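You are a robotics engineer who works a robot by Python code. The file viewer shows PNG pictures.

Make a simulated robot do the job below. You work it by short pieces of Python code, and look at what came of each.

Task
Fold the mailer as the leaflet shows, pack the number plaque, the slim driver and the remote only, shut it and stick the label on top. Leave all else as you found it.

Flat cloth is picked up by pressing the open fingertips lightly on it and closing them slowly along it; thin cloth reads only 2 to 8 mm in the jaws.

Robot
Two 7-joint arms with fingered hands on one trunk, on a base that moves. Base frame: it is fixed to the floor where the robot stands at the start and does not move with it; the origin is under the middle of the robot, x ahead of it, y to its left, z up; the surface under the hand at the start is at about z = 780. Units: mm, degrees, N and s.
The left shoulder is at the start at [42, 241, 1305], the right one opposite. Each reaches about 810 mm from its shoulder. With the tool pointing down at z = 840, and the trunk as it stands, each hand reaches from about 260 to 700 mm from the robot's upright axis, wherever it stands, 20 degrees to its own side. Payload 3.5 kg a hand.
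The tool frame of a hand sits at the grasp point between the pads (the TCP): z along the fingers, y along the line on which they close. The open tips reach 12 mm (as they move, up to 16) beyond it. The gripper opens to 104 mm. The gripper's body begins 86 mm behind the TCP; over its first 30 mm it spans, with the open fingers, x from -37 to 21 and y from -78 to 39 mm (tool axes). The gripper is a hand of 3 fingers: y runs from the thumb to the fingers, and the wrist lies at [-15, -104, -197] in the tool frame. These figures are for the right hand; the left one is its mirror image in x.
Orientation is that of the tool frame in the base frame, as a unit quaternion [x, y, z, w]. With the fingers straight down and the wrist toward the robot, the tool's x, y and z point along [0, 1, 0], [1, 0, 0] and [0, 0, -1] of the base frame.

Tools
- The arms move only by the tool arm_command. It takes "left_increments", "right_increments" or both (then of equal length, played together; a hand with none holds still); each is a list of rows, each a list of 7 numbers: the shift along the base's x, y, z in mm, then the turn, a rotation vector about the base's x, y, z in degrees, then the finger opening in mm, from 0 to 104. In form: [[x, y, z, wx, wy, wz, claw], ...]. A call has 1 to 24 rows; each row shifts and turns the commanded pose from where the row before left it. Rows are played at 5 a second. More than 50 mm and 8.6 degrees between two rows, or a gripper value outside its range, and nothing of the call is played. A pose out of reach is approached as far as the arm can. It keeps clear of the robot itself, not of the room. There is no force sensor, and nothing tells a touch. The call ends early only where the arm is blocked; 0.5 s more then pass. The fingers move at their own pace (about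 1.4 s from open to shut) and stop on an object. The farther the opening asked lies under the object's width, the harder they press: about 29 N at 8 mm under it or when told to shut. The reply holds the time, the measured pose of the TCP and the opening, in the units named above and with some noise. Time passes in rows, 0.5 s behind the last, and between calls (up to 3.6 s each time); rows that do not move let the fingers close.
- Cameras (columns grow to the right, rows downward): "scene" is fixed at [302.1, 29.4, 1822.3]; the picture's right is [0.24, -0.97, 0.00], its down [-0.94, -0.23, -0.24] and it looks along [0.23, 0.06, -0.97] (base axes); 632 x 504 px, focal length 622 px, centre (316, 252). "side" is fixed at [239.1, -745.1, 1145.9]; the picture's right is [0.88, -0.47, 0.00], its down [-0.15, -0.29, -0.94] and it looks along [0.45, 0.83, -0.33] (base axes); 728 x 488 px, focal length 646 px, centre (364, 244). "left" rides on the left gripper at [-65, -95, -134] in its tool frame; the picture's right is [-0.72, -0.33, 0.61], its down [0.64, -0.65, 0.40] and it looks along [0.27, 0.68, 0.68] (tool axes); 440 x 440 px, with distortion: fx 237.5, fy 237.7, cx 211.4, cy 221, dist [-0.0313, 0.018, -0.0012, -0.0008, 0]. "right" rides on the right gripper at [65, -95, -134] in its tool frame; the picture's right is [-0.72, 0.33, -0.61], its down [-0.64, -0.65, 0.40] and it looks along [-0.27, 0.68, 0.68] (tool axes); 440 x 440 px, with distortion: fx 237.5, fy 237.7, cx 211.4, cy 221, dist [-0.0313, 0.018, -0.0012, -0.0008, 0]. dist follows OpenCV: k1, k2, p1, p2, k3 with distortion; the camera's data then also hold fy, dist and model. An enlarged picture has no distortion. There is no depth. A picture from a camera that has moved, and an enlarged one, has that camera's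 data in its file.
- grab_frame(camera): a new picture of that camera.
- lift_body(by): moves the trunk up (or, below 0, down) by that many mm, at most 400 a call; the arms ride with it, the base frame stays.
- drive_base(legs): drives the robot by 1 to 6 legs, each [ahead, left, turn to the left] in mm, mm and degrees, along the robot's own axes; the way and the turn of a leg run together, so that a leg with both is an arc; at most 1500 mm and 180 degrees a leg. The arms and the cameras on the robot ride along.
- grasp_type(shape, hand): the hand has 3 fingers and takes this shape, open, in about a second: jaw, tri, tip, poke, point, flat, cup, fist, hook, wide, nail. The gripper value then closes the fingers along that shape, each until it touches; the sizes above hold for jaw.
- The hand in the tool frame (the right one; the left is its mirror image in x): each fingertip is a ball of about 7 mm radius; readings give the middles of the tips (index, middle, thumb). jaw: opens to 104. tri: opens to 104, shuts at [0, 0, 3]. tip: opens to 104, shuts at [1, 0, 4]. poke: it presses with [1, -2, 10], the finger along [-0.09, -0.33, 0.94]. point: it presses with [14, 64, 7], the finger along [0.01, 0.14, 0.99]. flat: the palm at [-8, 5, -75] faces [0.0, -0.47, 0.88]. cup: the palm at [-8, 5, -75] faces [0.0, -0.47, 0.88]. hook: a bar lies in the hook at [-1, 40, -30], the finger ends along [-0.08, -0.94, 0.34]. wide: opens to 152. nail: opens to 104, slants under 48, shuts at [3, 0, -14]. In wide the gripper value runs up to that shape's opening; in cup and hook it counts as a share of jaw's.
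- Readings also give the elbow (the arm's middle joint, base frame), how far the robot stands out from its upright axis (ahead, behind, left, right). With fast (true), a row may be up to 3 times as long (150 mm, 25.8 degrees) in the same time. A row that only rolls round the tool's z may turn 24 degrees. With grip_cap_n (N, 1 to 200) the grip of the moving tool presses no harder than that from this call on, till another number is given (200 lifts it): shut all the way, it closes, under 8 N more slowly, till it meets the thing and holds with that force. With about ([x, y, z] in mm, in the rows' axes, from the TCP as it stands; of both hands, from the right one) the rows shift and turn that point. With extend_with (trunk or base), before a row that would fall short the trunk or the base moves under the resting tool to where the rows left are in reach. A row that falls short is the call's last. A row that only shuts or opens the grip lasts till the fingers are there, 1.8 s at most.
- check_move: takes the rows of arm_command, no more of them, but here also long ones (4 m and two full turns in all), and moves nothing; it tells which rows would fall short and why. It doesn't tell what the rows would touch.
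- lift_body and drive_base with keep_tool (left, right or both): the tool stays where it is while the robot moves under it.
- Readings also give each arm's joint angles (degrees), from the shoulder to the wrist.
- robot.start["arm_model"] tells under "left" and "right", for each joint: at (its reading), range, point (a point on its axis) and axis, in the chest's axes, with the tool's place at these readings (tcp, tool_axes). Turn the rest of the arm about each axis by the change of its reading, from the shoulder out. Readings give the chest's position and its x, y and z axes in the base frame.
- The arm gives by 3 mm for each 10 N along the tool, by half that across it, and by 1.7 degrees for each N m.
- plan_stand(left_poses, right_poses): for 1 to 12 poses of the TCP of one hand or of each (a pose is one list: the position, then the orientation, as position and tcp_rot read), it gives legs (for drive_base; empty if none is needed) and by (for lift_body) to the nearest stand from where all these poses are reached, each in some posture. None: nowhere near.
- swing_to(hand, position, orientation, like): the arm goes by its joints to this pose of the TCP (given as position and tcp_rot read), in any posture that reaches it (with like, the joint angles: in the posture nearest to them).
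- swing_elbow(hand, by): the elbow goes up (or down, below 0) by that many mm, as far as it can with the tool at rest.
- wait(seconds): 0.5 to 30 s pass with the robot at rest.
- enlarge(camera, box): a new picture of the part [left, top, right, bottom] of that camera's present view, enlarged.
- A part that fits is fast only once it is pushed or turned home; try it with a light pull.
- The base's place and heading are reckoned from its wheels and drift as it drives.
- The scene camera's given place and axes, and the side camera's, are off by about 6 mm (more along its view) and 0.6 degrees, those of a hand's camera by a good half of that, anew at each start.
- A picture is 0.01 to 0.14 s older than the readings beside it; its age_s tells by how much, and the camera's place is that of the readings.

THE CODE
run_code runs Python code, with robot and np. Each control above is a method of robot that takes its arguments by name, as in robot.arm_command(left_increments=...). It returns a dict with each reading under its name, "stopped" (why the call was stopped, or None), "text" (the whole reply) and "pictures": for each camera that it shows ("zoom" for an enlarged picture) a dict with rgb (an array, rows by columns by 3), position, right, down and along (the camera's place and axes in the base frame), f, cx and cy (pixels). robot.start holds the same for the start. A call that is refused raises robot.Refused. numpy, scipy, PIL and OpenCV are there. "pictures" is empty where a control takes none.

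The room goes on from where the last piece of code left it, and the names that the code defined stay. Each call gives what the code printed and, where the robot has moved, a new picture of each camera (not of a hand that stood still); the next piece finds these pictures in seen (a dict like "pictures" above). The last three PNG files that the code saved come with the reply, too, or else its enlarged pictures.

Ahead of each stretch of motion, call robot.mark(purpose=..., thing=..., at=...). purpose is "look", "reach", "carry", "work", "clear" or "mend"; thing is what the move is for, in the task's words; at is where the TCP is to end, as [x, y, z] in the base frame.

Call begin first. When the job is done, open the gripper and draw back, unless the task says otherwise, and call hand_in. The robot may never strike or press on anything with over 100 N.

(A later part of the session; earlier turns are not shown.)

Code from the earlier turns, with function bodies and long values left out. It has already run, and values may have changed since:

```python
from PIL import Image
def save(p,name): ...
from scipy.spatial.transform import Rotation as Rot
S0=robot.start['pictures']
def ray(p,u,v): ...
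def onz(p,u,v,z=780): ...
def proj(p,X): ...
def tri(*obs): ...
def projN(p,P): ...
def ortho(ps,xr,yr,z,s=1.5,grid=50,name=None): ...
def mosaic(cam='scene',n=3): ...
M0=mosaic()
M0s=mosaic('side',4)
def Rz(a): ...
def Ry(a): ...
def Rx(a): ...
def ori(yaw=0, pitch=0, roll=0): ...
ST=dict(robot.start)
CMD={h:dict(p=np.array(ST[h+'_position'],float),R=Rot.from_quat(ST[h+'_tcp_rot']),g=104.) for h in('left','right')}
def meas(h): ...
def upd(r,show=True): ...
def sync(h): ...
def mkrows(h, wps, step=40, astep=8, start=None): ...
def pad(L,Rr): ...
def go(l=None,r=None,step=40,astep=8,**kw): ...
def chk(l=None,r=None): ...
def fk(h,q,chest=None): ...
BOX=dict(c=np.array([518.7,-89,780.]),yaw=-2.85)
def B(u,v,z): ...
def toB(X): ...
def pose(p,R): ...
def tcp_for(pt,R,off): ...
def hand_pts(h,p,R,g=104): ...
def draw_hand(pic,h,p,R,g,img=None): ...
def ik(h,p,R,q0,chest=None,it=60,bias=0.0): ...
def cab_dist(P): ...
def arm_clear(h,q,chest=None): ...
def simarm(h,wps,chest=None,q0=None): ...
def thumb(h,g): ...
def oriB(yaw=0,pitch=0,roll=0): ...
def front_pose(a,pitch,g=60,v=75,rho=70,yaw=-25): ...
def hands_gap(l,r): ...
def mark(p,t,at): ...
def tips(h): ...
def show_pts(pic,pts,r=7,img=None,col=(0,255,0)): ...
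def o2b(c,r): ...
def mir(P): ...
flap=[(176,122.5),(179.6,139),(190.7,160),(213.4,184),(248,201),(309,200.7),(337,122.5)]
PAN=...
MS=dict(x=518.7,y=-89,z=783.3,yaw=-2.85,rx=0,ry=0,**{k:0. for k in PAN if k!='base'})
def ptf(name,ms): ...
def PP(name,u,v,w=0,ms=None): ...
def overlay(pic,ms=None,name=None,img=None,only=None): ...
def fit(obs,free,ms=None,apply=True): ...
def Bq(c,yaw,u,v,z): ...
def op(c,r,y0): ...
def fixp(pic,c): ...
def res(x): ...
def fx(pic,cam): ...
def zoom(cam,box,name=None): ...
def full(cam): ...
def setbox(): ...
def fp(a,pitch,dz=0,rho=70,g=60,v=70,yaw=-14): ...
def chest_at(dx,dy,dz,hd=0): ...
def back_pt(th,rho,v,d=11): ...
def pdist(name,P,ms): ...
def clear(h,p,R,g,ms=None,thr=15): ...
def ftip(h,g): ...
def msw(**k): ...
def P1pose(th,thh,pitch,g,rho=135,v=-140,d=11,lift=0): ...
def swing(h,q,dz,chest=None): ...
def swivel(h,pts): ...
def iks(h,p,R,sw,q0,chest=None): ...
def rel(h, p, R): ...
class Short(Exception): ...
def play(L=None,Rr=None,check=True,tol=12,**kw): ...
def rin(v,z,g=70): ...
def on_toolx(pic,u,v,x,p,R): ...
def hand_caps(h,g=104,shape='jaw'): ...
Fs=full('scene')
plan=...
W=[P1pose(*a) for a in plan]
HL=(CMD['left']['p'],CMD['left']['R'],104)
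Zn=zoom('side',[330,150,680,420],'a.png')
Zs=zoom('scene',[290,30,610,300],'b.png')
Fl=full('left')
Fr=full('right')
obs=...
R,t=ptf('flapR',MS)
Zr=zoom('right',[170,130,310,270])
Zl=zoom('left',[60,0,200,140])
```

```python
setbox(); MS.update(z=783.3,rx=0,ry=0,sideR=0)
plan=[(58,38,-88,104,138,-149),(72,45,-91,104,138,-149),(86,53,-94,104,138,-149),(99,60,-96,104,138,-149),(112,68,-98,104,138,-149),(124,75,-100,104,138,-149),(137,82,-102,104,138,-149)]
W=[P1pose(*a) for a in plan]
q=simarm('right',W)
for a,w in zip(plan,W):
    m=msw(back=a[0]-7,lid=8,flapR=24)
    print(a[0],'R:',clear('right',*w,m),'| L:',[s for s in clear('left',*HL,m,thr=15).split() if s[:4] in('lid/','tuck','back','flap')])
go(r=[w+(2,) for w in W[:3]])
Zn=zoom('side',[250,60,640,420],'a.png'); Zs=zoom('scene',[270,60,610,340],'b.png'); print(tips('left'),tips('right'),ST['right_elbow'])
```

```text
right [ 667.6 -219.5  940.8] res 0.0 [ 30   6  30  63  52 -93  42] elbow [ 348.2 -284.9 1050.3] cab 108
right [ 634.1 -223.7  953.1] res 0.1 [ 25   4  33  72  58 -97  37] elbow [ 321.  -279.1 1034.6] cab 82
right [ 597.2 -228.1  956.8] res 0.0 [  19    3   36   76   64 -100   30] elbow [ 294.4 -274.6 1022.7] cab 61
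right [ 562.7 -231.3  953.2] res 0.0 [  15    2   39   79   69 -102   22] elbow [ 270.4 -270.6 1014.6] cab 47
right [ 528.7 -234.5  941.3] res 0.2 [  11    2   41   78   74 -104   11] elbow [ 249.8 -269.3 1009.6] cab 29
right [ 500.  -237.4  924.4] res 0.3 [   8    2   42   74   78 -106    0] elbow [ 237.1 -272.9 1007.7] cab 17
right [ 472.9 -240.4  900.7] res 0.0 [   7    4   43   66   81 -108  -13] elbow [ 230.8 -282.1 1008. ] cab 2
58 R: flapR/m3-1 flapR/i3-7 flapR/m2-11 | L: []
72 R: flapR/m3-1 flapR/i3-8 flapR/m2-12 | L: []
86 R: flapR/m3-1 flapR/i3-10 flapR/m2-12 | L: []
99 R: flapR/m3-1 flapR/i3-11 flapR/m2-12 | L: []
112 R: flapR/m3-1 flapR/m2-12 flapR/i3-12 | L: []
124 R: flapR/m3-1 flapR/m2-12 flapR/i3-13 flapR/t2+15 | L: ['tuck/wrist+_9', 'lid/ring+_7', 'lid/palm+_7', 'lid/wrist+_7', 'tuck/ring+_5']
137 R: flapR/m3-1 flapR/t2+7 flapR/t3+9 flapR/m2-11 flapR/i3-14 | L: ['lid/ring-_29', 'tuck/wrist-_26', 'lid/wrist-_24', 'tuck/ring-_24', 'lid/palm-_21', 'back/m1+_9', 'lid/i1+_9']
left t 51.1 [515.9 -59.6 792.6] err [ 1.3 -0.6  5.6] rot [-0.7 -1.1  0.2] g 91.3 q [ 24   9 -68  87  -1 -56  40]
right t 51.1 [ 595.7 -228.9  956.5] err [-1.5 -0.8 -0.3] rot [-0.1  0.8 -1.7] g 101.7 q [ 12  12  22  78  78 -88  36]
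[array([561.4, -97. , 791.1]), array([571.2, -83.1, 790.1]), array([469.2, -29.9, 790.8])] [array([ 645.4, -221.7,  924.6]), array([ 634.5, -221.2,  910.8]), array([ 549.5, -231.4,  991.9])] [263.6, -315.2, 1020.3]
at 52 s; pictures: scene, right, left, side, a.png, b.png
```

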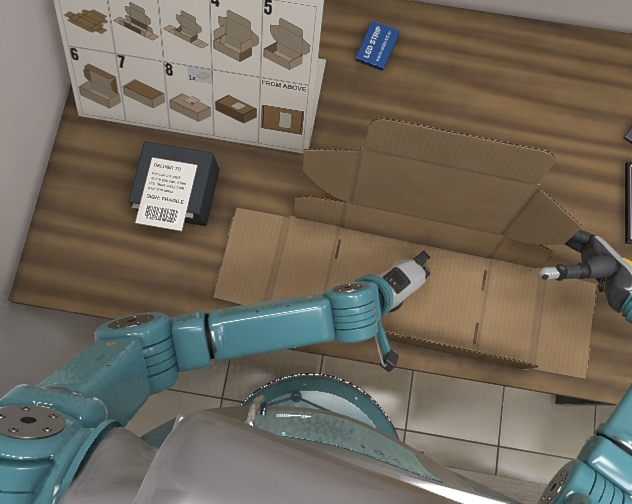

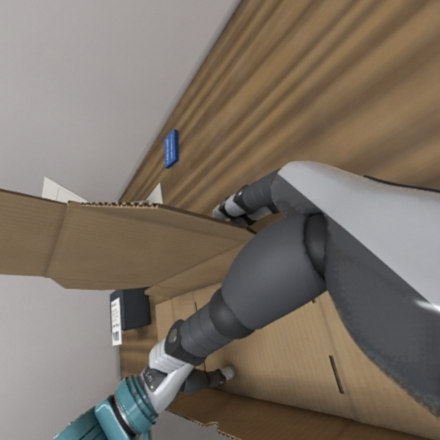

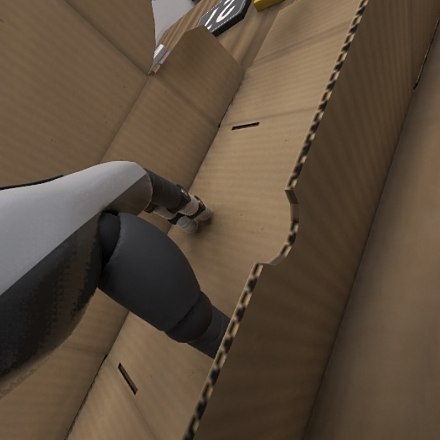

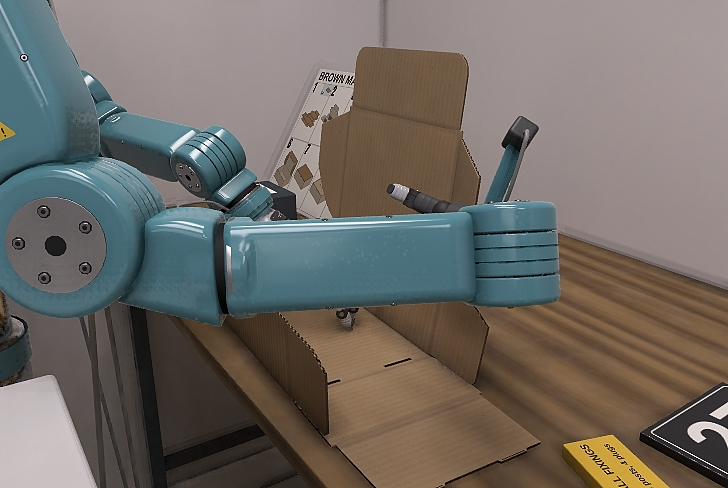

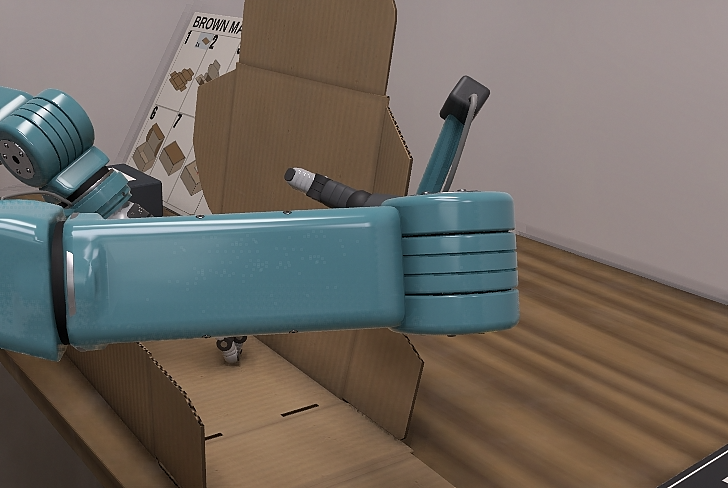

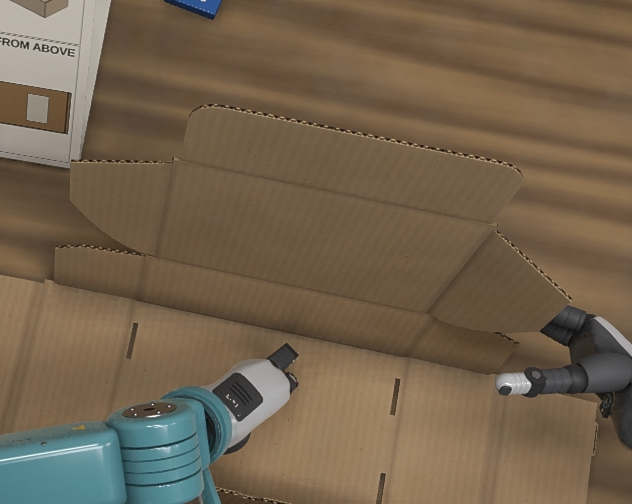

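```python
MS.update(back=78,lid=8,flapR=22)
obs=[(Zn,(423,361),('earBR',156.4,-212.5)),(Zn,(318,405),('base',64,-127)),(Zn,(281,416),('base',28,-127)),(Zn,(222,436),('base',-28,-127)),(Zn,(388,97),('lid',344,-122.5)),(Zn,(237,63),('lid',344,122.5)),(Zn,(412,158),('flapR',309,-200.7)),
(Zs,(570,301),('flapR',309,-200.7)),(Zs,(71,163),('flapL',309,200.7)),(Zs,(173,158),('lid',344,122.5)),(Zs,(497,225),('lid',344,-122.5)),(Zs,(398,379),('base',64,-127)),(Zs,(136,323),('base',64,127)),(Zs,(393,414),('base',28,-127)),(Zs,(129,358),('base',28,127)),(Zs,(146,256),('back',174.5,131)),(Zs,(56,248),('earBL',156.4,212.5))]
fit(obs,['x','y','yaw','back','lid','flapR']); setbox()
R,t=ptf('flapR',MS); print([R.inv().apply(x-t) for x in tips('right')])
W=[P1pose(*a) for a in plan]
q=np.array(ST['right_joint angles']); sw=swivel('right',fk('right',q)[2]); print('swivel',sw,arm_clear('right',q))
for s in(sw,sw+20,sw+35):
    q=np.array(ST['right_joint angles'])
    for w in W[3:]:
        q,e=iks('right',w[0],w[1],s,q); c,el=arm_clear('right',q); print('%.0f %.1f'%(s,e),np.round(q).astype(int),el,fk('right',q)[2][5],'cab %.0f'%c)
```

```text
{'x': 523.2, 'y': -74.1, 'yaw': 1.9, 'back': 80.0, 'lid': 2.0, 'flapR': 22.9} res mm [1.3 0.2 0.7 1.7 0.6 0.5 0.5 0.5 0.5 0.8 0.5 0.6 0.5 1.1 0.7 0.9 0.5]
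[array([ 232. , -147. ,  -16.9]), array([ 216.9, -149.6,   -8.5]), array([ 285.2, -193.6,   76.9])]
swivel 10.342639762972842 (30.31920362079552, array([ 262.4, -316.8, 1021.5]))
10 0.0 [  9  11  26  79  83 -91  25] [ 243.5 -311.4 1016. ] [ 489.2 -441.2  981.8] cab 23
10 0.0 [  5   9  30  78  86 -94  13] [ 225.  -303.5 1011.5] [ 458.8 -447.   955.8] cab 11
10 0.0 [  4   8  33  74  88 -98   1] [ 216.7 -299.1 1009.7] [ 436.1 -452.3  927.7] cab 4
10 0.0 [   4    8   35   66   89 -103  -13] [ 216.6 -299.1 1009.7] [ 416.6 -457.2  894.3] cab -6
30 0.0 [  5  23  11  79  98 -78  25] [ 225.  -362.6 1030.6] [ 489.2 -441.2  981.8] cab 29
30 0.0 [  1  20  15  78 101 -81  12] [ 204.2 -353.3 1024.9] [ 458.8 -447.   955.8] cab 17
30 0.0 [ -1  19  17  74 104 -86   0] [ 195.  -345.5 1021.6] [ 436.1 -452.3  927.7] cab 2
30 0.0 [ -1  17  19  66 105 -92 -14] [ 195.6 -339.6 1019.5] [ 416.6 -457.2  894.3] cab -10
45 0.0 [  4  32   0  79 110 -68  22] [ 220.8 -400.  1049.9] [ 489.2 -441.2  981.8] cab 44
45 0.0 [ -1  29   4  78 114 -72   9] [ 198.7 -390.8 1042.7] [ 458.8 -447.   955.8] cab 26
45 0.0 [ -3  27   6  74 116 -77  -4] [ 188.6 -381.1 1037.4] [ 436.1 -452.3  927.7] cab 11
45 0.0 [ -3  25   7  66 117 -84 -17] [ 188.8 -371.5 1032.6] [ 416.6 -457.2  894.3] cab -3
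at 52 s; pictures: none, as the robot has not moved
```

```python
plan=[(99,58,-96,104,138,-149),(109,62,-98,104,138,-149),(117,65,-100,104,138,-149)]
W=[P1pose(*a) for a in plan]
for a,w in zip(plan,W):
    m=msw(back=a[0]-5,lid=4,flapR=24)
    print(a[0],'R:',clear('right',*w,m),'| L:',[s for s in clear('left',*meas('left'),92,m,thr=20).split() if s[:4] in('lid/','tuck','back','flap')])
go(r=[w+(2,) for w in W])
Zn=zoom('side',[0,60,560,460],'a.png'); Zs=zoom('scene',[270,130,610,410],'b.png'); print(tips('left'),tips('right'),ST['right_elbow'],arm_clear('right',ST['right_joint angles']))
```

```text
99 R: flapR/m3-2 flapR/i3-12 flapR/m2-13 | L: []
109 R: flapR/m3-2 flapR/m2-13 flapR/i3-13 | L: []
117 R: flapR/m3-2 flapR/t2+12 flapR/m2-13 flapR/i3-14 | L: ['lid/palm+6', 'back/m1+10', 'back/m2+10']
left t 55.5 [515.4 -59.6 791.9] err [ 0.8 -0.6  4.9] rot [-0.4 -0.6  0.1] g 90.8 q [ 25   9 -68  87   0 -56  40]
right t 55.5 [ 516.7 -236.4  941. ] err [-2.   0.6  0.4] rot [ 0.5  0.9 -1.4] g 101.2 q [  2  14  24  79  92 -91  17]
[array([560.8, -97.1, 789.8]), array([571.5, -82.9, 790.1]), array([468.5, -29.7, 788.9])] [array([ 570.9, -222.6,  920.7]), array([ 562.6, -221.7,  906.9]), array([ 464.8, -245.5,  965.7])] [212.1, -320.9, 1017.1] (10.380984567465418, array([ 208.5, -325.9, 1015.7]))
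at 56 s; pictures: scene, right, side, a.png, b.png
```

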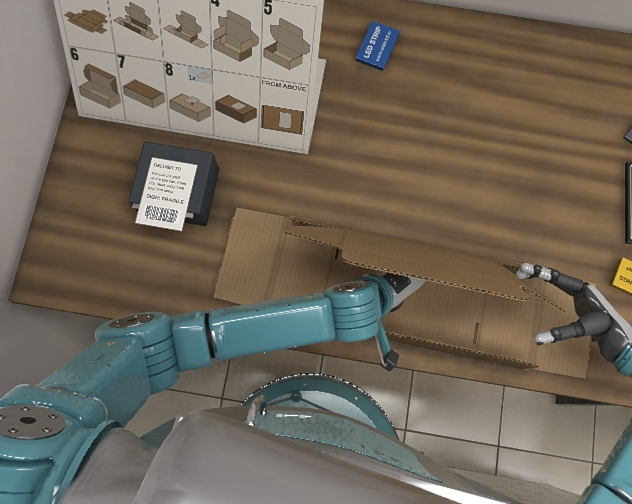

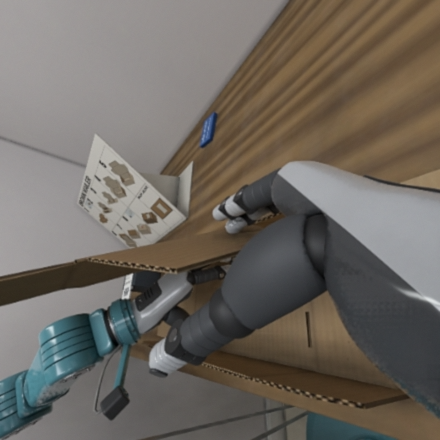

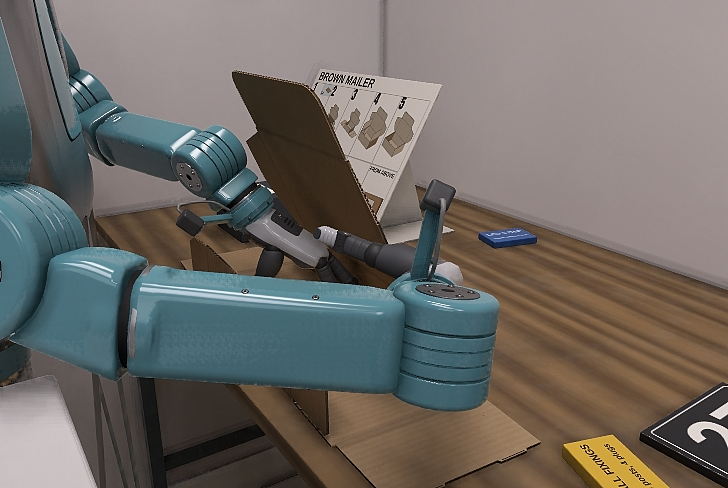

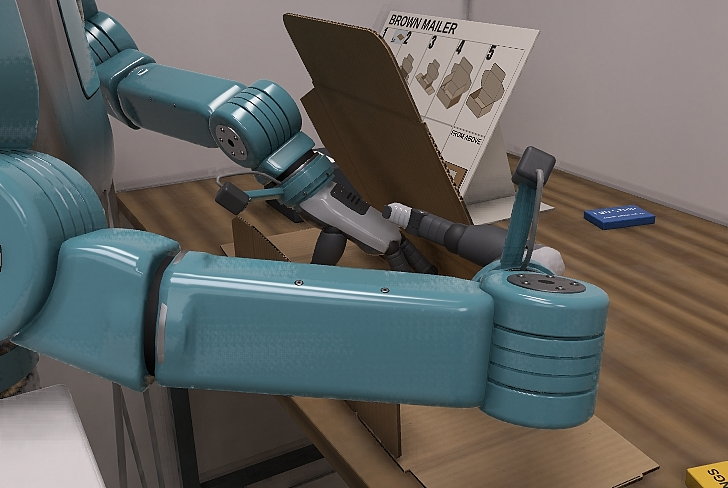

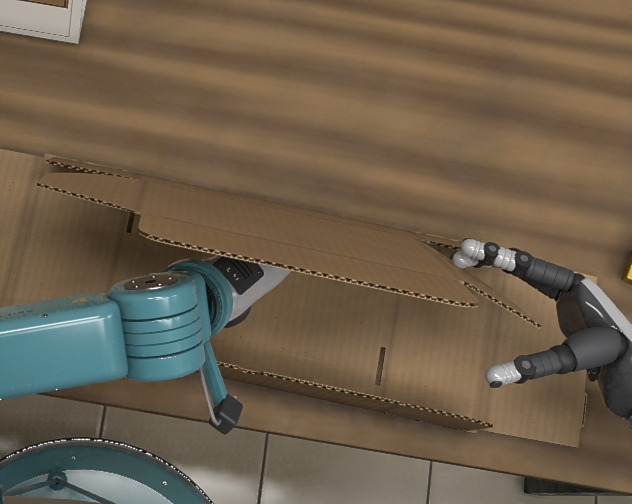

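```python
MS.update(back=112,lid=3,flapR=22)
Fr=full('right')
obs=[(Zn,(301,97),('lid',344,122.5)),(Zs,(540,326),('flapR',309,-200.7)),(Zs,(38,184),('flapL',309,200.7)),(Zs,(383,347),('base',-28,-127)),(Zs,(379,385),('base',-64,-127)),(Zs,(47,160),('earBL',156.4,212.5)),(Zs,(129,232),('base',28,127)),(Zn,(659,466),('innerR',80.6,-314.5)),(Fr,(175,272),('flapR',309,-200.7)),(Fr,(77,260),('lid',344,-122.5)),(Fr,(308,312),('base',-28,-127)),(Fr,(309,346),('base',-64,-127))]
fit(obs,['x','y','yaw','back','lid','flapR']); setbox(); overlay(Zs,name='a.png'); overlay(Zn,name='b.png')
R,t=ptf('flapR',MS); print([R.inv().apply(x-t) for x in tips('right')])
pl=CMD['left']['p'].copy(); print(toB(pl))
EX=[(B(-10,16,24),oriB(-35),90),(B(-14,90,26),oriB(-42),90),(B(-16,170,26),oriB(-52),90),(B(-18,262,26),oriB(-62),80)]
for w in EX: print(clear('left',*w,thr=25),'|',clear('left',*w,msw(back=137),thr=25))
simarm('left',EX)
Fs=full('scene'); S0s=fx(S0['scene'],'scene'); S0d=fx(S0['side'],'side')
print('label',tri((S0s,135,222),(S0d,202,193)),tri((S0s,182,231),(S0d,216,202)))
```

```text
{'x': 522.4, 'y': -74.4, 'yaw': 2.2, 'back': 107.8, 'lid': 10.0, 'flapR': 17.9} res mm [14.2  1.1  6.1  0.9  0.9  2.2  2.1  1.6  3.9  6.3  3.4  0.3]
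[array([ 232. , -145.9,  -16.8]), array([ 223.7, -149. ,   -3.4]), array([ 321.7, -186.5,   47.4])]
[-7.2 15.7  7. ]
lid/palm+7 base/i3+10 base/m3+10 base/t3+11 table/i3 13 back/m1+14 back/m2+14 | tuck/cam+_19 lid/t1+_11 back/i2-_8 back/m2+_8 lid/cam+_8 tuck/bracket-_5 back/i1-_4
lid/palm+10 base/i3+12 base/m3+12 base/t3+13 sideL/t3+14 flapL/ring+14 table/i3 15 | tuck/cam+_19 lid/t1+_13 back/m2-_8 lid/i1-_8 lid/i2-_8 flapL/t1+_7 back/i2+_7
base/i3+12 sideL/m3+12 base/m3+12 sideL/i3+12 sideL/t3+13 flapL/palm+13 table/i3 15 | flapL/t1+_14 earBL/m2-_8 lid/i1+_8 flapL/i1-_7 lid/i2+_7 flapL/i2+_7 back/m2-_6
sideL/i3+12 stripL/m3+12 innerL/m3+12 stripL/i3+12 sideL/m3+12 innerL/t3+13 innerL/i3+14 | sideL/i3+12 stripL/m3+12 innerL/m3+12 stripL/i3+12 sideL/m3+12 innerL/t3+13 earBL/m2+13
left [511.8 -58.8 804. ] res 0.0 [ 25   9 -68  90   0 -60  40] elbow [ 310.   260.8 1028.4] cab 347
left [504.9  15.  806. ] res 0.0 [ 25  24 -68 101  10 -54  32] elbow [ 306.3  338.9 1044.1] cab 421
left [499.8  94.9 806. ] res 0.1 [ 29  40 -71 105  26 -42  19] elbow [ 306.2  413.5 1086.2] cab 508
left [494.3 186.7 806. ] res 0.3 [ 39  55 -83 104  52 -25  -5] elbow [ 307.5  472.  1150.2] cab 605
label (array([510.9, 382.6, 853.7]), [0.9, 0.9]) (array([514.4, 303.9, 855.8]), [0.5, 0.5])
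at 59 s; pictures: a.png, b.png
```

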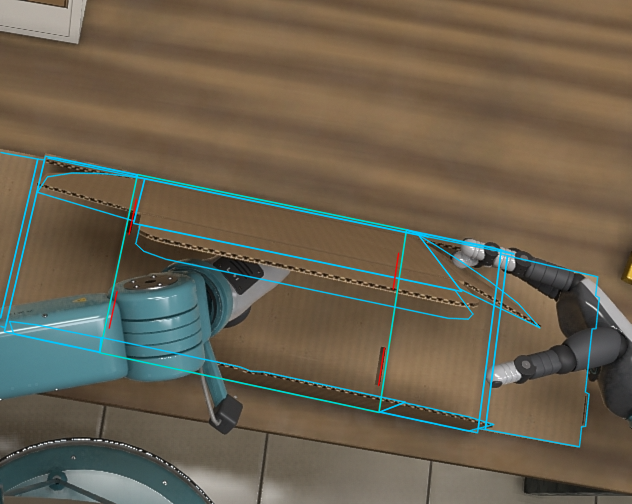

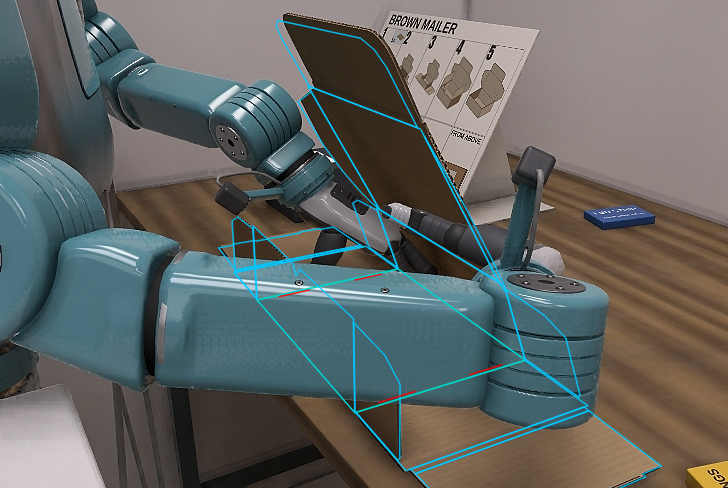

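```python
MS.update(back=110,lid=4,flapR=20)
fit(obs[1:],['x','y','yaw','back','lid','flapR']); setbox()
mark('clear','mailer: holding hand out of the lid\'s way',EX[-1][0])
go(l=[(B(-11,18,21),oriB(-35),90,3)],r=[(CMD['right']['p']+[0,0,-3],None,104,1)])
Zs=zoom('scene',[270,130,610,410]); overlay(Zs,name='a.png');
```

```text
{'x': 523.1, 'y': -74.5, 'yaw': 1.8, 'back': 111.5, 'lid': 2.3, 'flapR': 19.8} res mm [1.3 0.6 0.9 1.3 0.8 0.6 1.1 1.5 0.7 3.2 0.7]
left t 60.1 [510.6 -56.2 800.3] err [-1.   0.7 -0.7] rot [ 0.1  0.1 -0.2] g 88.7 q [ 25   9 -68  90   1 -59  39]
right t 60.1 [ 516.2 -237.4  937.4] err [-2.5 -0.4 -0.2] rot [ 0.5  1.  -1.3] g 102.2 q [  2  14  24  78  92 -91  16]
at 60 s; pictures: scene, right, left, side, a.png
```

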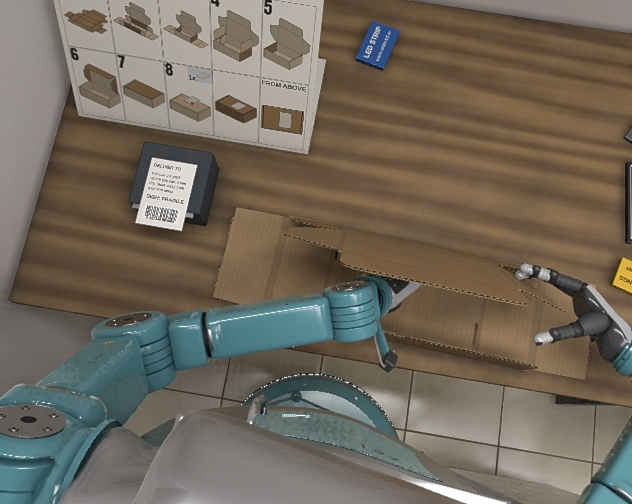

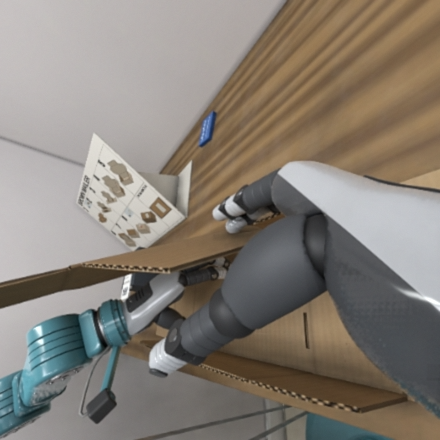

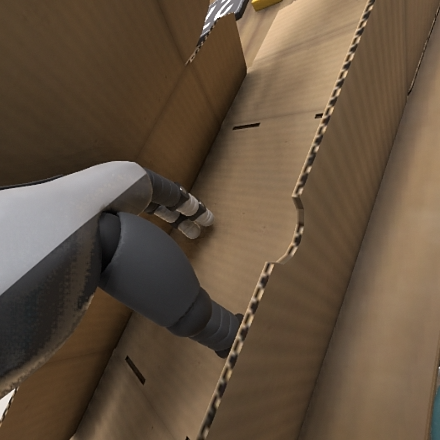

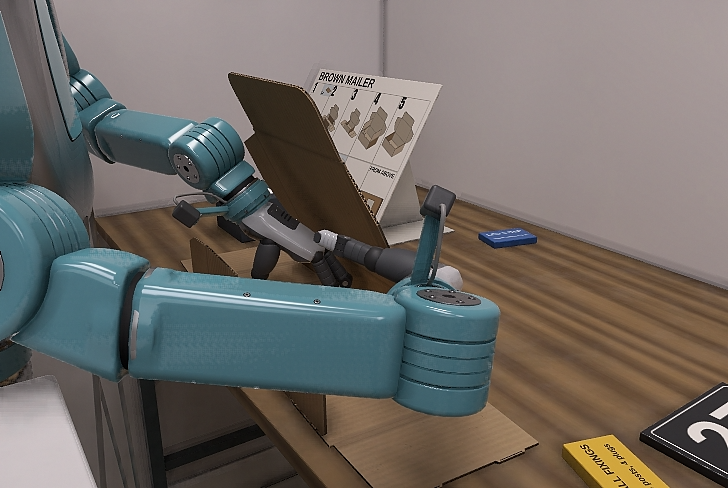

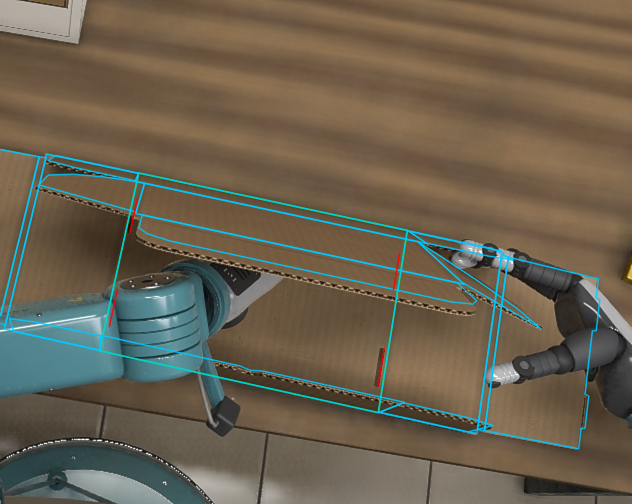

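```python
EX=[(B(-20,60,24),oriB(-38),90,2),(B(-20,170,26),oriB(-52),90),(B(-22,264,28),oriB(-60),80)]
for w in EX: print(clear('left',*w,msw(back=113,lid=3),thr=12),'|',clear('left',*w,msw(back=137),thr=12)[:50])
go(l=EX)
plan=[(126,69,-101,104,136,-149),(134,73,-102,104,136,-149),(141,77,-103,104,136,-149)]
W=[P1pose(*a) for a in plan]
for a,w in zip(plan,W):
    m=msw(back=a[0]-5,lid=3,flapR=20)
    print(a[0],w[0],'R:',clear('right',*w,m))
simarm('right',W); print(CMD['right']['p'])
```

```text
Traceback (most recent call last):
  File "code58", line 3, in <module>
    for w in EX: print(clear('left',*w,msw(back=113,lid=3),thr=12),'|',clear('left',*w,msw(back=137),thr=12)[:50])
                       ~~~~~^^^^^^^^^^^^^^^^^^^^^^^^^^^^^^^^^^^^^^
TypeError: clear() got multiple values for argument 'thr'
at 60 s; pictures: none, as the robot has not moved
```

```python
for w in EX: print(clear('left',*w[:3],msw(back=113,lid=3),thr=12),'|',clear('left',*w[:3],msw(back=137),thr=12)[:50])
go(l=EX)
plan=[(126,69,-101,104,136,-149),(134,73,-102,104,136,-149),(141,77,-103,104,136,-149)]
W=[P1pose(*a) for a in plan]
for a,w in zip(plan,W):
    m=msw(back=a[0]-5,lid=3,flapR=20)
    print(a[0],w[0],'R:',clear('right',*w,m))
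simarm('right',W); print(CMD['right']['p'])
```

```text
base/i3+10 base/m3+10 lid/palm+10 base/t3+11 | lid/t1+_15 lid/ring-_9 lid/i1+_9 back/m2-_8 flapL/
flapL/palm+11 base/i3+12 sideL/m3+12 | flapL/t1-_12 flapL/i1-_8 flapL/m1-_7 flapL/m2-_7 e
 | 
left t 62.3 [491.5 188.6 807.8] err [-1.5 -0.1 -0.2] rot [ 0.1 -0.2  0.3] g 81.6 q [ 37  56 -80 105  49 -26  -2]
right t 62.3 [ 516.2 -237.5  937.1] err [-2.5 -0.5 -0.5] rot [ 0.3  1.  -1.1] g 102.2 q [  2  14  24  78  92 -91  16]
126 [ 498.4 -239.1  926.5] R: flapR/m3-_0 flapR/m2-9 flapR/t2+11 flapR/i3-13 flapR/t3+15
134 [ 481.3 -240.6  912.7] R: flapR/m3-_0 flapR/t2+6 flapR/t3+9 flapR/m2-9 flapR/i3-14
141 [ 467.6 -242.   898.3] R: flapR/m3-_0 flapR/t2+3 flapR/t3+5 flapR/m2-8 flapR/i3-14
right [ 498.4 -239.1  926.5] res 0.0 [  1  14  25  76  94 -93   8] elbow [ 203.8 -324.4 1014.1] cab 4
right [ 481.3 -240.6  912.7] res 0.0 [  0  14  25  72  96 -95   0] elbow [ 199.2 -323.4 1013.7] cab -5
right [ 467.6 -242.   898.3] res 0.0 [  0  14  26  67  97 -97  -8] elbow [ 199.9 -324.  1013.8] cab -11
[ 518.7 -237.   937.6]
at 62 s; pictures: scene, left, side
```

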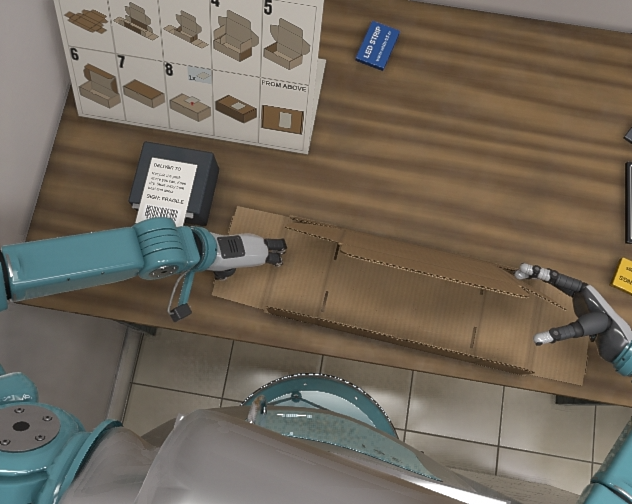

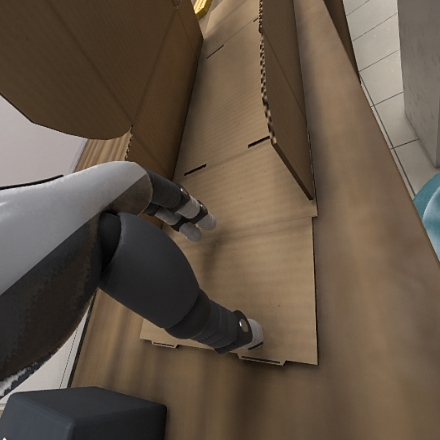

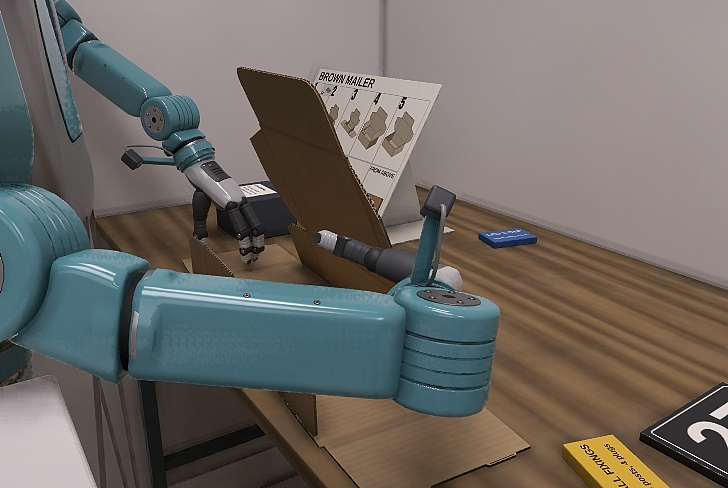

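```python
Fs=full('scene'); Fd=full('side')
obs=[(Fd,(531,446),('innerR',80.6,-314.5)),(Fs,(235,206),('innerL',80.6,314.5)),(Fs,(213,294),('innerL',-80.6,314.5)),(Fs,(583,384),('innerR',-80.6,-314.5)),(Fs,(475,327),('base',-28,-127)),(Fs,(472,347),('base',-64,-127)),(Fs,(334,260),('base',28,127)),(Fs,(324,310),('base',-64,127))]
fit(obs,['x','y','yaw']); setbox()
mark('work','mailer: overfold the back wall',W[-1][0])
r=robot.lift_body(by=40,keep_tool='both'); upd(r); print(ST['chest position'],ST['chest axes'])
W=[P1pose(*a) for a in [(122,68,-101,104,135,-149),(132,72,-102,104,135,-149),(141,77,-103,104,135,-149)]]
print([w[0] for w in W],CMD['right']['p'])
pl=CMD['left']['p'].copy(); pl[2]=789.5
go(l=[(pl,None,80,2)],r=[(None,None,104,2)]+[w+(2,) for w in W])
print(ST['right_elbow'],arm_clear('right',ST['right_joint angles']))
Zn=zoom('side',[100,60,560,460],'a.png'); Zs=zoom('scene',[250,160,610,440],'b.png')
```

```text
{'x': 519.7, 'y': -71.7, 'yaw': 0.7} res mm [1.5 4.4 1.8 1.3 1.8 1.3 1.9 3.4]
left t 63.6 [491.7 188.1 808.4] err [-1.3 -0.6  0.4] rot [ 0.  -0.1  0.3] g 81.6 q [ 38  51 -86  95  51 -20  -5]
right t 63.6 [ 516.7 -238.4  937.4] err [-2.  -1.4 -0.2] rot [ 0.3  1.  -1.1] g 102.2 q [  5  14  22  65  91 -90   7]
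[164.8, 0.6, 1345.6] [[0.9991, 0.0004, -0.0432], [-0.0004, 1.0, 0.0], [0.0432, 0.0, 0.9991]]
[array([ 501.1, -235.7,  930.7]), array([ 479.5, -236.9,  915.6]), array([ 461.7, -238.1,  897.6])] [ 518.7 -237.   937.6]
left t 65.8 [493.5 186.7 794.4] err [ 0.5 -2.   4.9] rot [-0.4 -0.6  0.1] g 77.1 q [ 37  50 -87  92  52 -17  -7]
right t 65.8 [ 460.6 -237.6  898.4] err [-1.1  0.5  0.8] rot [ 0.5  0.8 -1.3] g 102.2 q [  2  14  25  55  96 -95 -17]
[208.9, -321.8, 1055.9] (11.570083363384, array([ 208.5, -323. , 1055.6]))
at 66 s; pictures: scene, right, left, side, a.png, b.png
```

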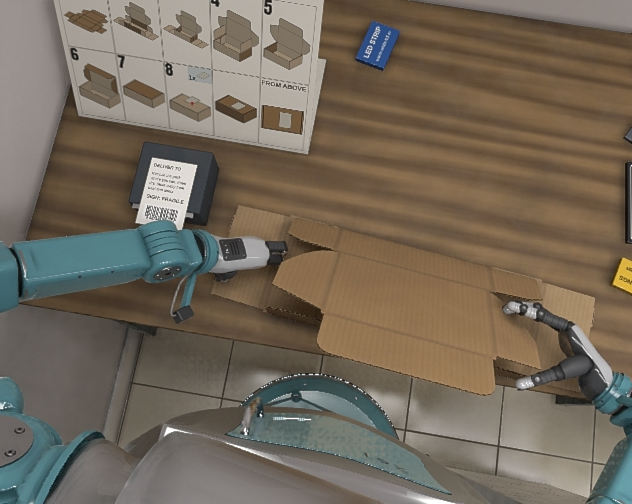

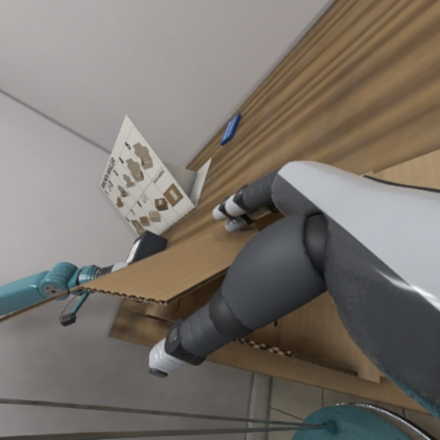

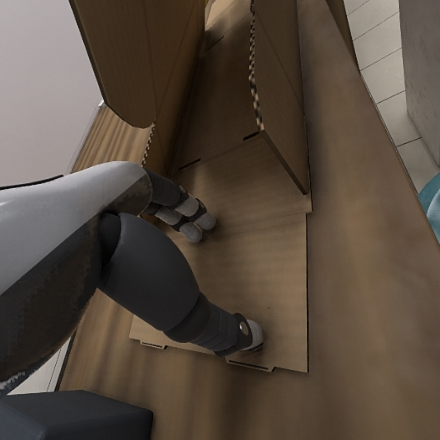

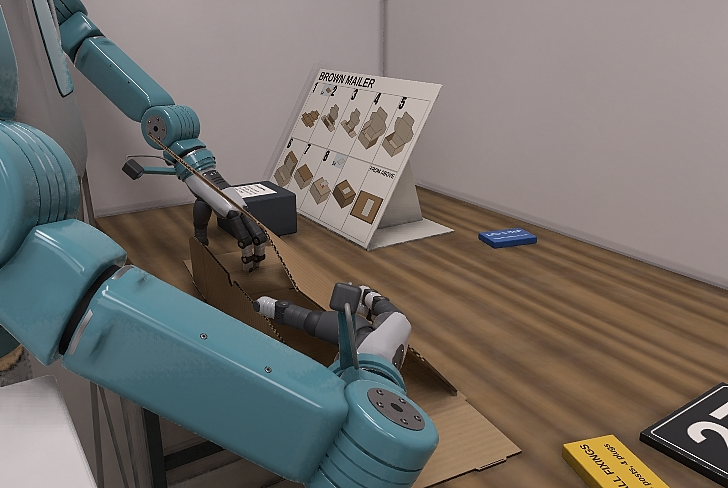

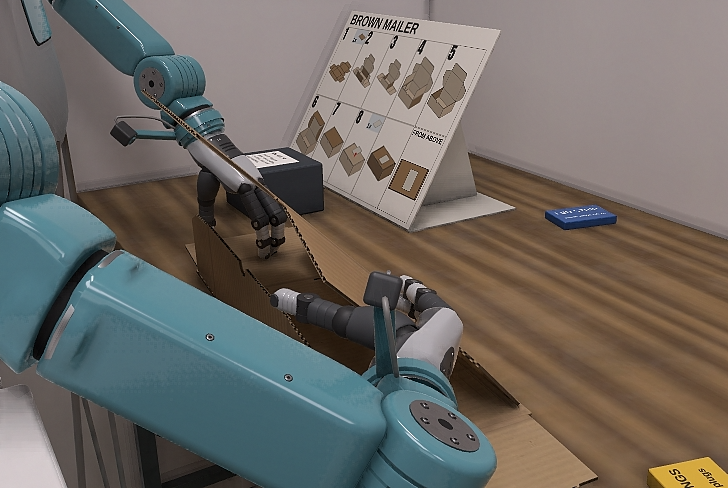

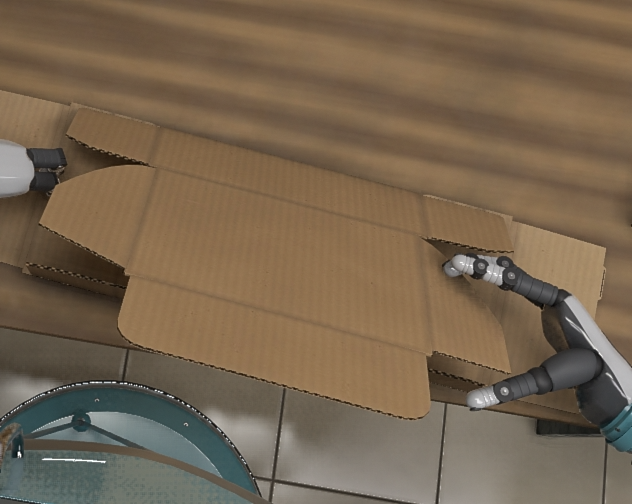

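```python
MS.update(back=133,lid=3,flapR=20)
Fl=full('left')
obs=[(Zs,(510,372),('flapR',309,-200.7,-3)),(Zs,(39,223),('flapL',309,200.7,-3)),(Zs,(124,272),('lid',344,122.5,-3)),(Zs,(432,353),('lid',344,-122.5,-3)),(Zs,(605,247),('innerR',80.6,-314.5)),(Zs,(66,132),('earBL',156.4,212.5,-3)),(Zs,(515,249),('earBR',156.4,-212.5,-3)),(Zs,(423,237),('back',174.5,-131,-3)),(Zs,(150,163),('back',174.5,131,-3)),(Zn,(599,476),('innerR',80.6,-314.5)),(Fl,(307,372),('innerL',-80.6,314.5)),(Fl,(131,337),('innerL',80.6,314.5)),(Fl,(244,140),('base',-28,127))]
fit(obs,['x','y','yaw','back','lid','flapR']); setbox(); overlay(Zs,name='a.png');overlay(Fl,name='b.png')
R,t=ptf('flapR',MS); print([R.inv().apply(x-t) for x in tips('right')],[toB(x) for x in tips('right')],toB(meas('right')[0]))
```

```text
{'x': 513.7, 'y': -71.0, 'yaw': -0.6, 'back': 133.3, 'lid': 1.5, 'flapR': 17.5} res mm [0.5 0.2 0.3 1.2 0.6 1.  1.7 4.  2.8 0.7 1.3 1.4 1.2]
[array([ 222. , -145.3,  -22.2]), array([ 213.3, -148.2,   -9.9]), array([ 316.2, -191.2,   31. ])] [array([   5.5, -151. ,  110.1]), array([   2.6, -150. ,   95. ]), array([-106.7, -178.7,  131.6])] [ -51.2 -167.2  118.4]
at 66 s; pictures: a.png, b.png
```

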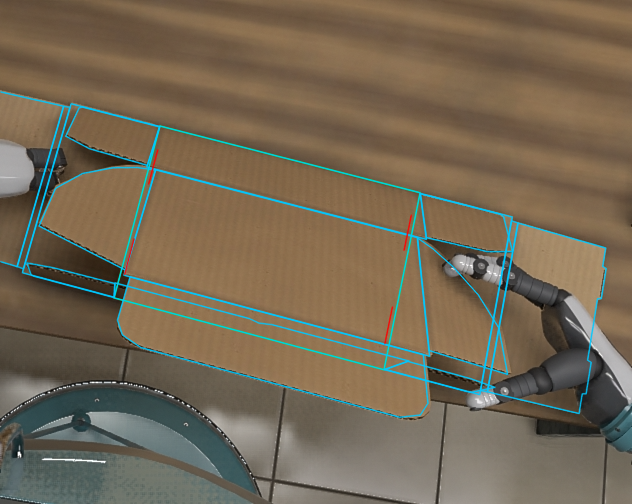

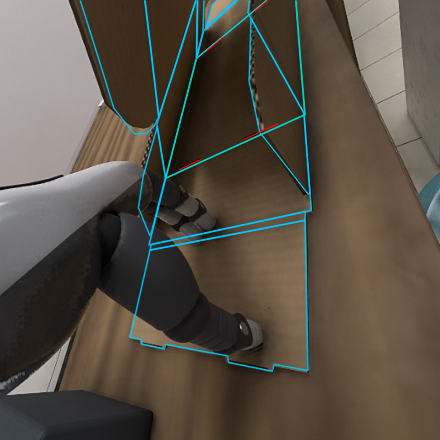

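```python
W=[P1pose(*a) for a in [(128,70,-101,104,136,-149),(112,62,-98,104,137,-150),(96,54,-95,104,138,-152),(83,48,-92,104,138,-158)]]
out=[(B(55,-265,165),Rz(BOX['yaw'])*Ry(-38)*ori(-90,-78),104),(B(15,-285,165),oriB(-45,-30),104),(B(0,-200,150),oriB(5,-5),104),(B(-10,-40,125),oriB(35,0),104)]
m=msw(back=90,lid=0,flapR=8)
def pathclear(h,wps,m,n=4,thr=15):
    p,R=CMD[h]['p'],CMD[h]['R']
    for w in wps:
        p2=p if w[0] is None else w[0]; R2=R if w[1] is None else w[1]
        for t in np.linspace(1/n,1,n):
            s=clear(h,p+(p2-p)*t,Rot.from_rotvec((R2*R.inv()).as_rotvec()*t)*R,w[2],m,thr)
            if s: print('  ',np.round(toB(p+(p2-p)*t)),s[:110])
        p,R=p2,R2
mark('clear','mailer: let the back wall spring upright',out[0][0])
go(r=[w+(2,) for w in W])
Zs=zoom('scene',[250,140,610,420]); overlay(Zs,m,name='a.png'); Fl=full('left'); overlay(Fl,m,name='b.png')
pathclear('right',out,m); simarm('right',out);
```

```text
left t 68.0 [492.  186.7 793.4] err [-1.  -2.   3.9] rot [-0.5 -0.7  0. ] g 78.4 q [ 37  50 -87  92  52 -17  -7]
right t 68.0 [ 588.  -236.1  959. ] err [-2.3 -0.6 -0.3] rot [ 0.1  0.9 -1.2] g 101.9 q [  8  18  15  74  83 -78  37]
   [  -0. -200.  150.] flapR/m2+5 flapR/m3+6 flapR/m1+6 flapR/i2+6 flapR/i3+7 flapR/i1+7
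   [  -3. -160.  144.] flapR/m2+11 flapR/m1+12 flapR/m3+12
right [ 565.7 -336.6  945. ] res 0.0 [  3  27  20  78  79 -78  46] elbow [ 212.9 -387.3 1083.3] cab 81
right [ 525.5 -356.2  945. ] res 0.1 [ 13  44 -13 104  40 -98  64] elbow [ 252.  -444.6 1133.6] cab 137
right [ 511.4 -271.   930. ] res 0.0 [  0  49 -26 124  22 -68  40] elbow [ 202.6 -461.3 1140.2] cab 143
right [ 503.2 -110.9  905. ] res 0.0 [ 11  35 -46 118  18 -62  21] elbow [ 244.3 -395.5 1093.5] cab 96
at 68 s; pictures: scene, right, side, a.png, b.png
```

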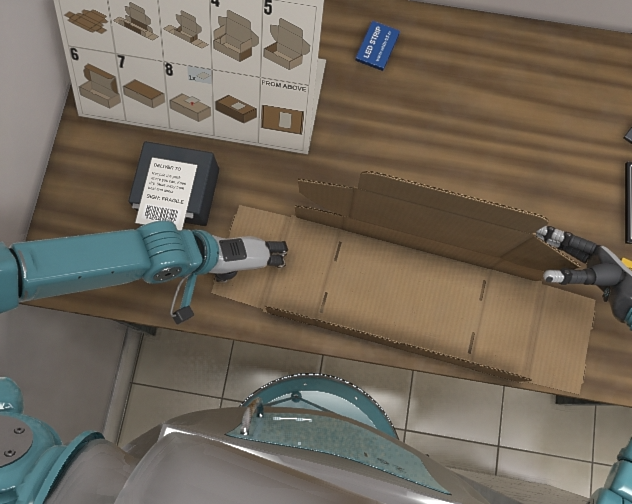

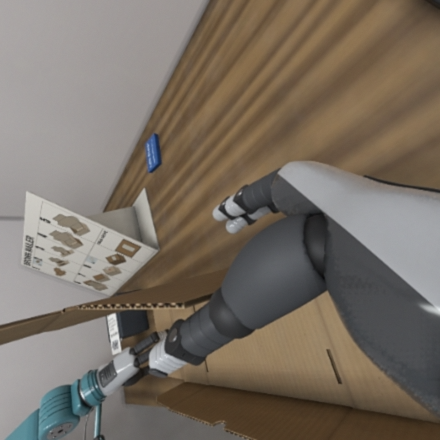

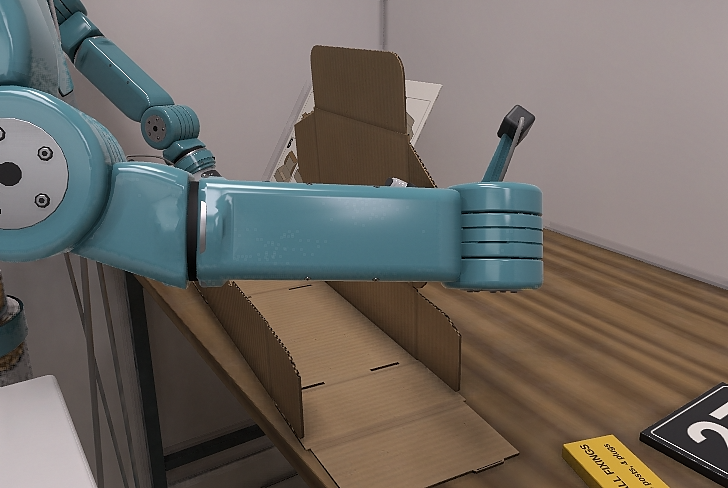

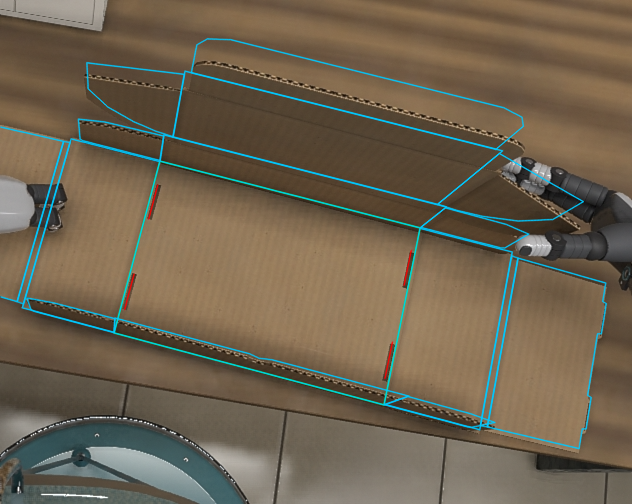

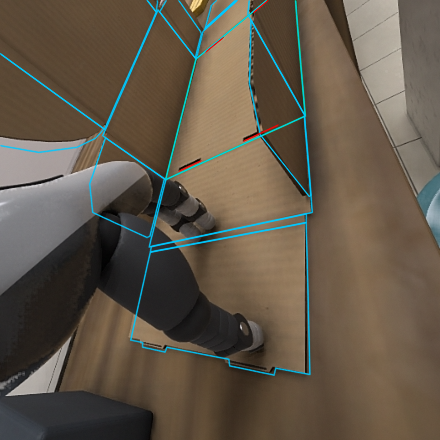

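```python
Fd=full('side'); MS.update(back=92,lid=1,flapR=12)
obs=[(Zs,(88,76),('flapL',309,200.7)),(Zs,(181,89),('lid',344,122.5)),(Zs,(583,232),('flapR',309,-200.7)),(Zs,(158,186),('base',64,127)),(Zs,(150,219),('base',28,127)),(Zs,(411,252),('base',64,-127)),(Zs,(386,380),('base',-64,-127)),(Zs,(79,122),('earBL',156.4,212.5)),(Zs,(29,300),('earFL',-156.4,212.5)),(Fd,(461,333),('earBR',156.4,-212.5)),(Fd,(301,377),('earFR',-156.4,-212.5)),(Fd,(520,452),('innerR',80.6,-314.5)),(Fd,(409,143),('lid',344,-122.5)),(Fd,(303,112),('lid',344,122.5))]
fit(obs,['x','y','yaw','back','lid','flapR','front']); setbox()
def ear_pt(sv,su,phi,r=62,d=16,z=50):
    a=np.radians(phi); t=np.array([-su*np.sin(a),sv*np.cos(a)]); n=np.array([su*np.cos(a),sv*np.sin(a)])
    u,v=np.array([88*su,131*sv])+r*t+d*n; return B(u,v,z)
def push_pose(h,R,g,X,n,panel,m):
    # slide the TCP along the panel's outer normal until the hand just touches it
    lo,hi=-15,60
    Rp,tp=ptf(panel,m); nrm=-Rp.apply([0,0,1.])
    for k in range(14):
        d=(lo+hi)/2; H=hand_pts(h,X+nrm*d,R,g); H=H[H[:,4]<9]; dd,sg=pdist(panel,H[:,:3],m)
        if ((dd-H[:,3]).min()>0) and not np.any((sg>0)&(dd<25)&(np.abs(dd-np.abs(Rp.inv().apply(H[:,:3]-tp)[:,2]+1.5)+1.5)<.1)): hi=d
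        else: lo=d
    return X+nrm*hi,hi
RLe=oriB(-82,30)
for su,nm in((-1,'earFL'),(1,'earBL')):
    for phi in(0,25,50,75,100,120,137):
        m=msw(**{nm:phi}); m['earFL']=phi if su<0 else 90
        p,d=push_pose('left',RLe,0,ear_pt(1,su,phi,62,0,42),None,nm,m)
        print(nm,phi,np.round(toB(p)),'d %.0f'%d,clear('left',p,RLe,0,m,thr=14),hands_gap((p,RLe,0),(B(-8,-30,10),oriB(35),104)))
```

```text
{'x': 512.3, 'y': -72.8, 'yaw': -0.9, 'back': 91.5, 'lid': 4.3, 'flapR': 11.5, 'front': 90.8} res mm [ 5.7  5.2  4.   1.4  0.9  1.7  0.9  0.9  1.5  3.3  0.6  1.   8.2 11.6]
earFL 0 [-113.  193.   42.] d 25 earFL/m2-0 earFL/m1-1 earFL/m3-2 (194, 2, 12)
earFL 25 [-86. 198.  42.] d 26 earFL/m2-0 earFL/m3-2 earFL/m1-3 (194, 4, 2)
earFL 50 [-57. 190.  42.] d 26 earFL/m2-0 earFL/m3-1 earFL/m1-5 earFL/i2-9 earFL/i3-10 earFL/i1-11 (173, 4, 2)
earFL 75 [-34. 169.  42.] d 23 earFL/m2-0 earFL/m3-1 earFL/i2-2 earFL/i3-3 earFL/i1-5 earFL/m1-8 (144, 4, 2)
earFL 100 [-23. 143.  42.] d 23 earFL/i2-0 earFL/i3-1 earFL/i1-3 earFL/m2-5 earFL/m3-6 earFL/m1-13 (116, 4, 2)
earFL 120 [-23. 120.  42.] d 24 earFL/i2-0 earFL/i3-1 earFL/i1-3 earFL/m2-11 earFL/m3-12 (95, 4, 2)
earFL 137 [-29. 101.  42.] d 23 earFL/i2-0 earFL/i3-1 earFL/i1-4 (81, 4, 2)
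earBL 0 [103. 193.  42.] d 15 earBL/i2-0 earBL/i3-0 earBL/t2-0 earBL/i1-2 earBL/t3-2 flapL/i1-12 (165, 1, 2)
earBL 25 [ 79. 195.  42.] d 19 earBL/i2-0 earBL/i3-1 earBL/i1-2 earBL/t3-10 earBL/t2-13 (161, 1, 2)
earBL 50 [ 54. 187.  42.] d 22 earBL/i2-0 earBL/i3-1 earBL/i1-3 earBL/m2-13 flapL/m1+13 earBL/m3-14 (150, 1, 2)
earBL 75 [ 34. 169.  42.] d 23 earBL/i2-0 earBL/i3-1 earBL/i1-5 earBL/m2-7 earBL/m3-8 earBL/m1-10 (131, 1, 2)
earBL 100 [ 23. 142.  42.] d 22 earBL/m2-0 earBL/i2-1 earBL/m3-1 earBL/i3-2 earBL/m1-3 earBL/i1-7 (105, 1, 2)
earBL 120 [ 21. 123.  42.] d 26 earBL/m2-0 earBL/m3-1 earBL/m1-2 earBL/i2-7 earBL/i3-8 earBL/i1-12 (86, 1, 2)
earBL 137 [ 25. 105.  41.] d 28 earBL/m2-0 earBL/m1-2 earBL/m3-2 earBL/i2-12 earBL/i3-13 (69, 1, 2)
at 68 s; pictures: none, as the robot has not moved
```

```python
def find_zoom(M,X):
    best=None
    for p in M:
        u,v=proj(p,X); h,w=p['rgb'].shape[:2]; s=min(u,v,w-u,h-v)
        if best is None or s>best[0]: best=(s,p)
    return best[1]
M0c=[fx(p,'scene') for p in M0]; M0sc=[fx(p,'side') for p in M0s]
ortho(M0c,(480,720),(240,480),855,3,grid=20,name='a.png')
pz=find_zoom(M0sc,np.array([560,340,855.])); save(pz,'b.png'); PZ=pz
```

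```text
at 68 s; pictures: a.png, b.png
```

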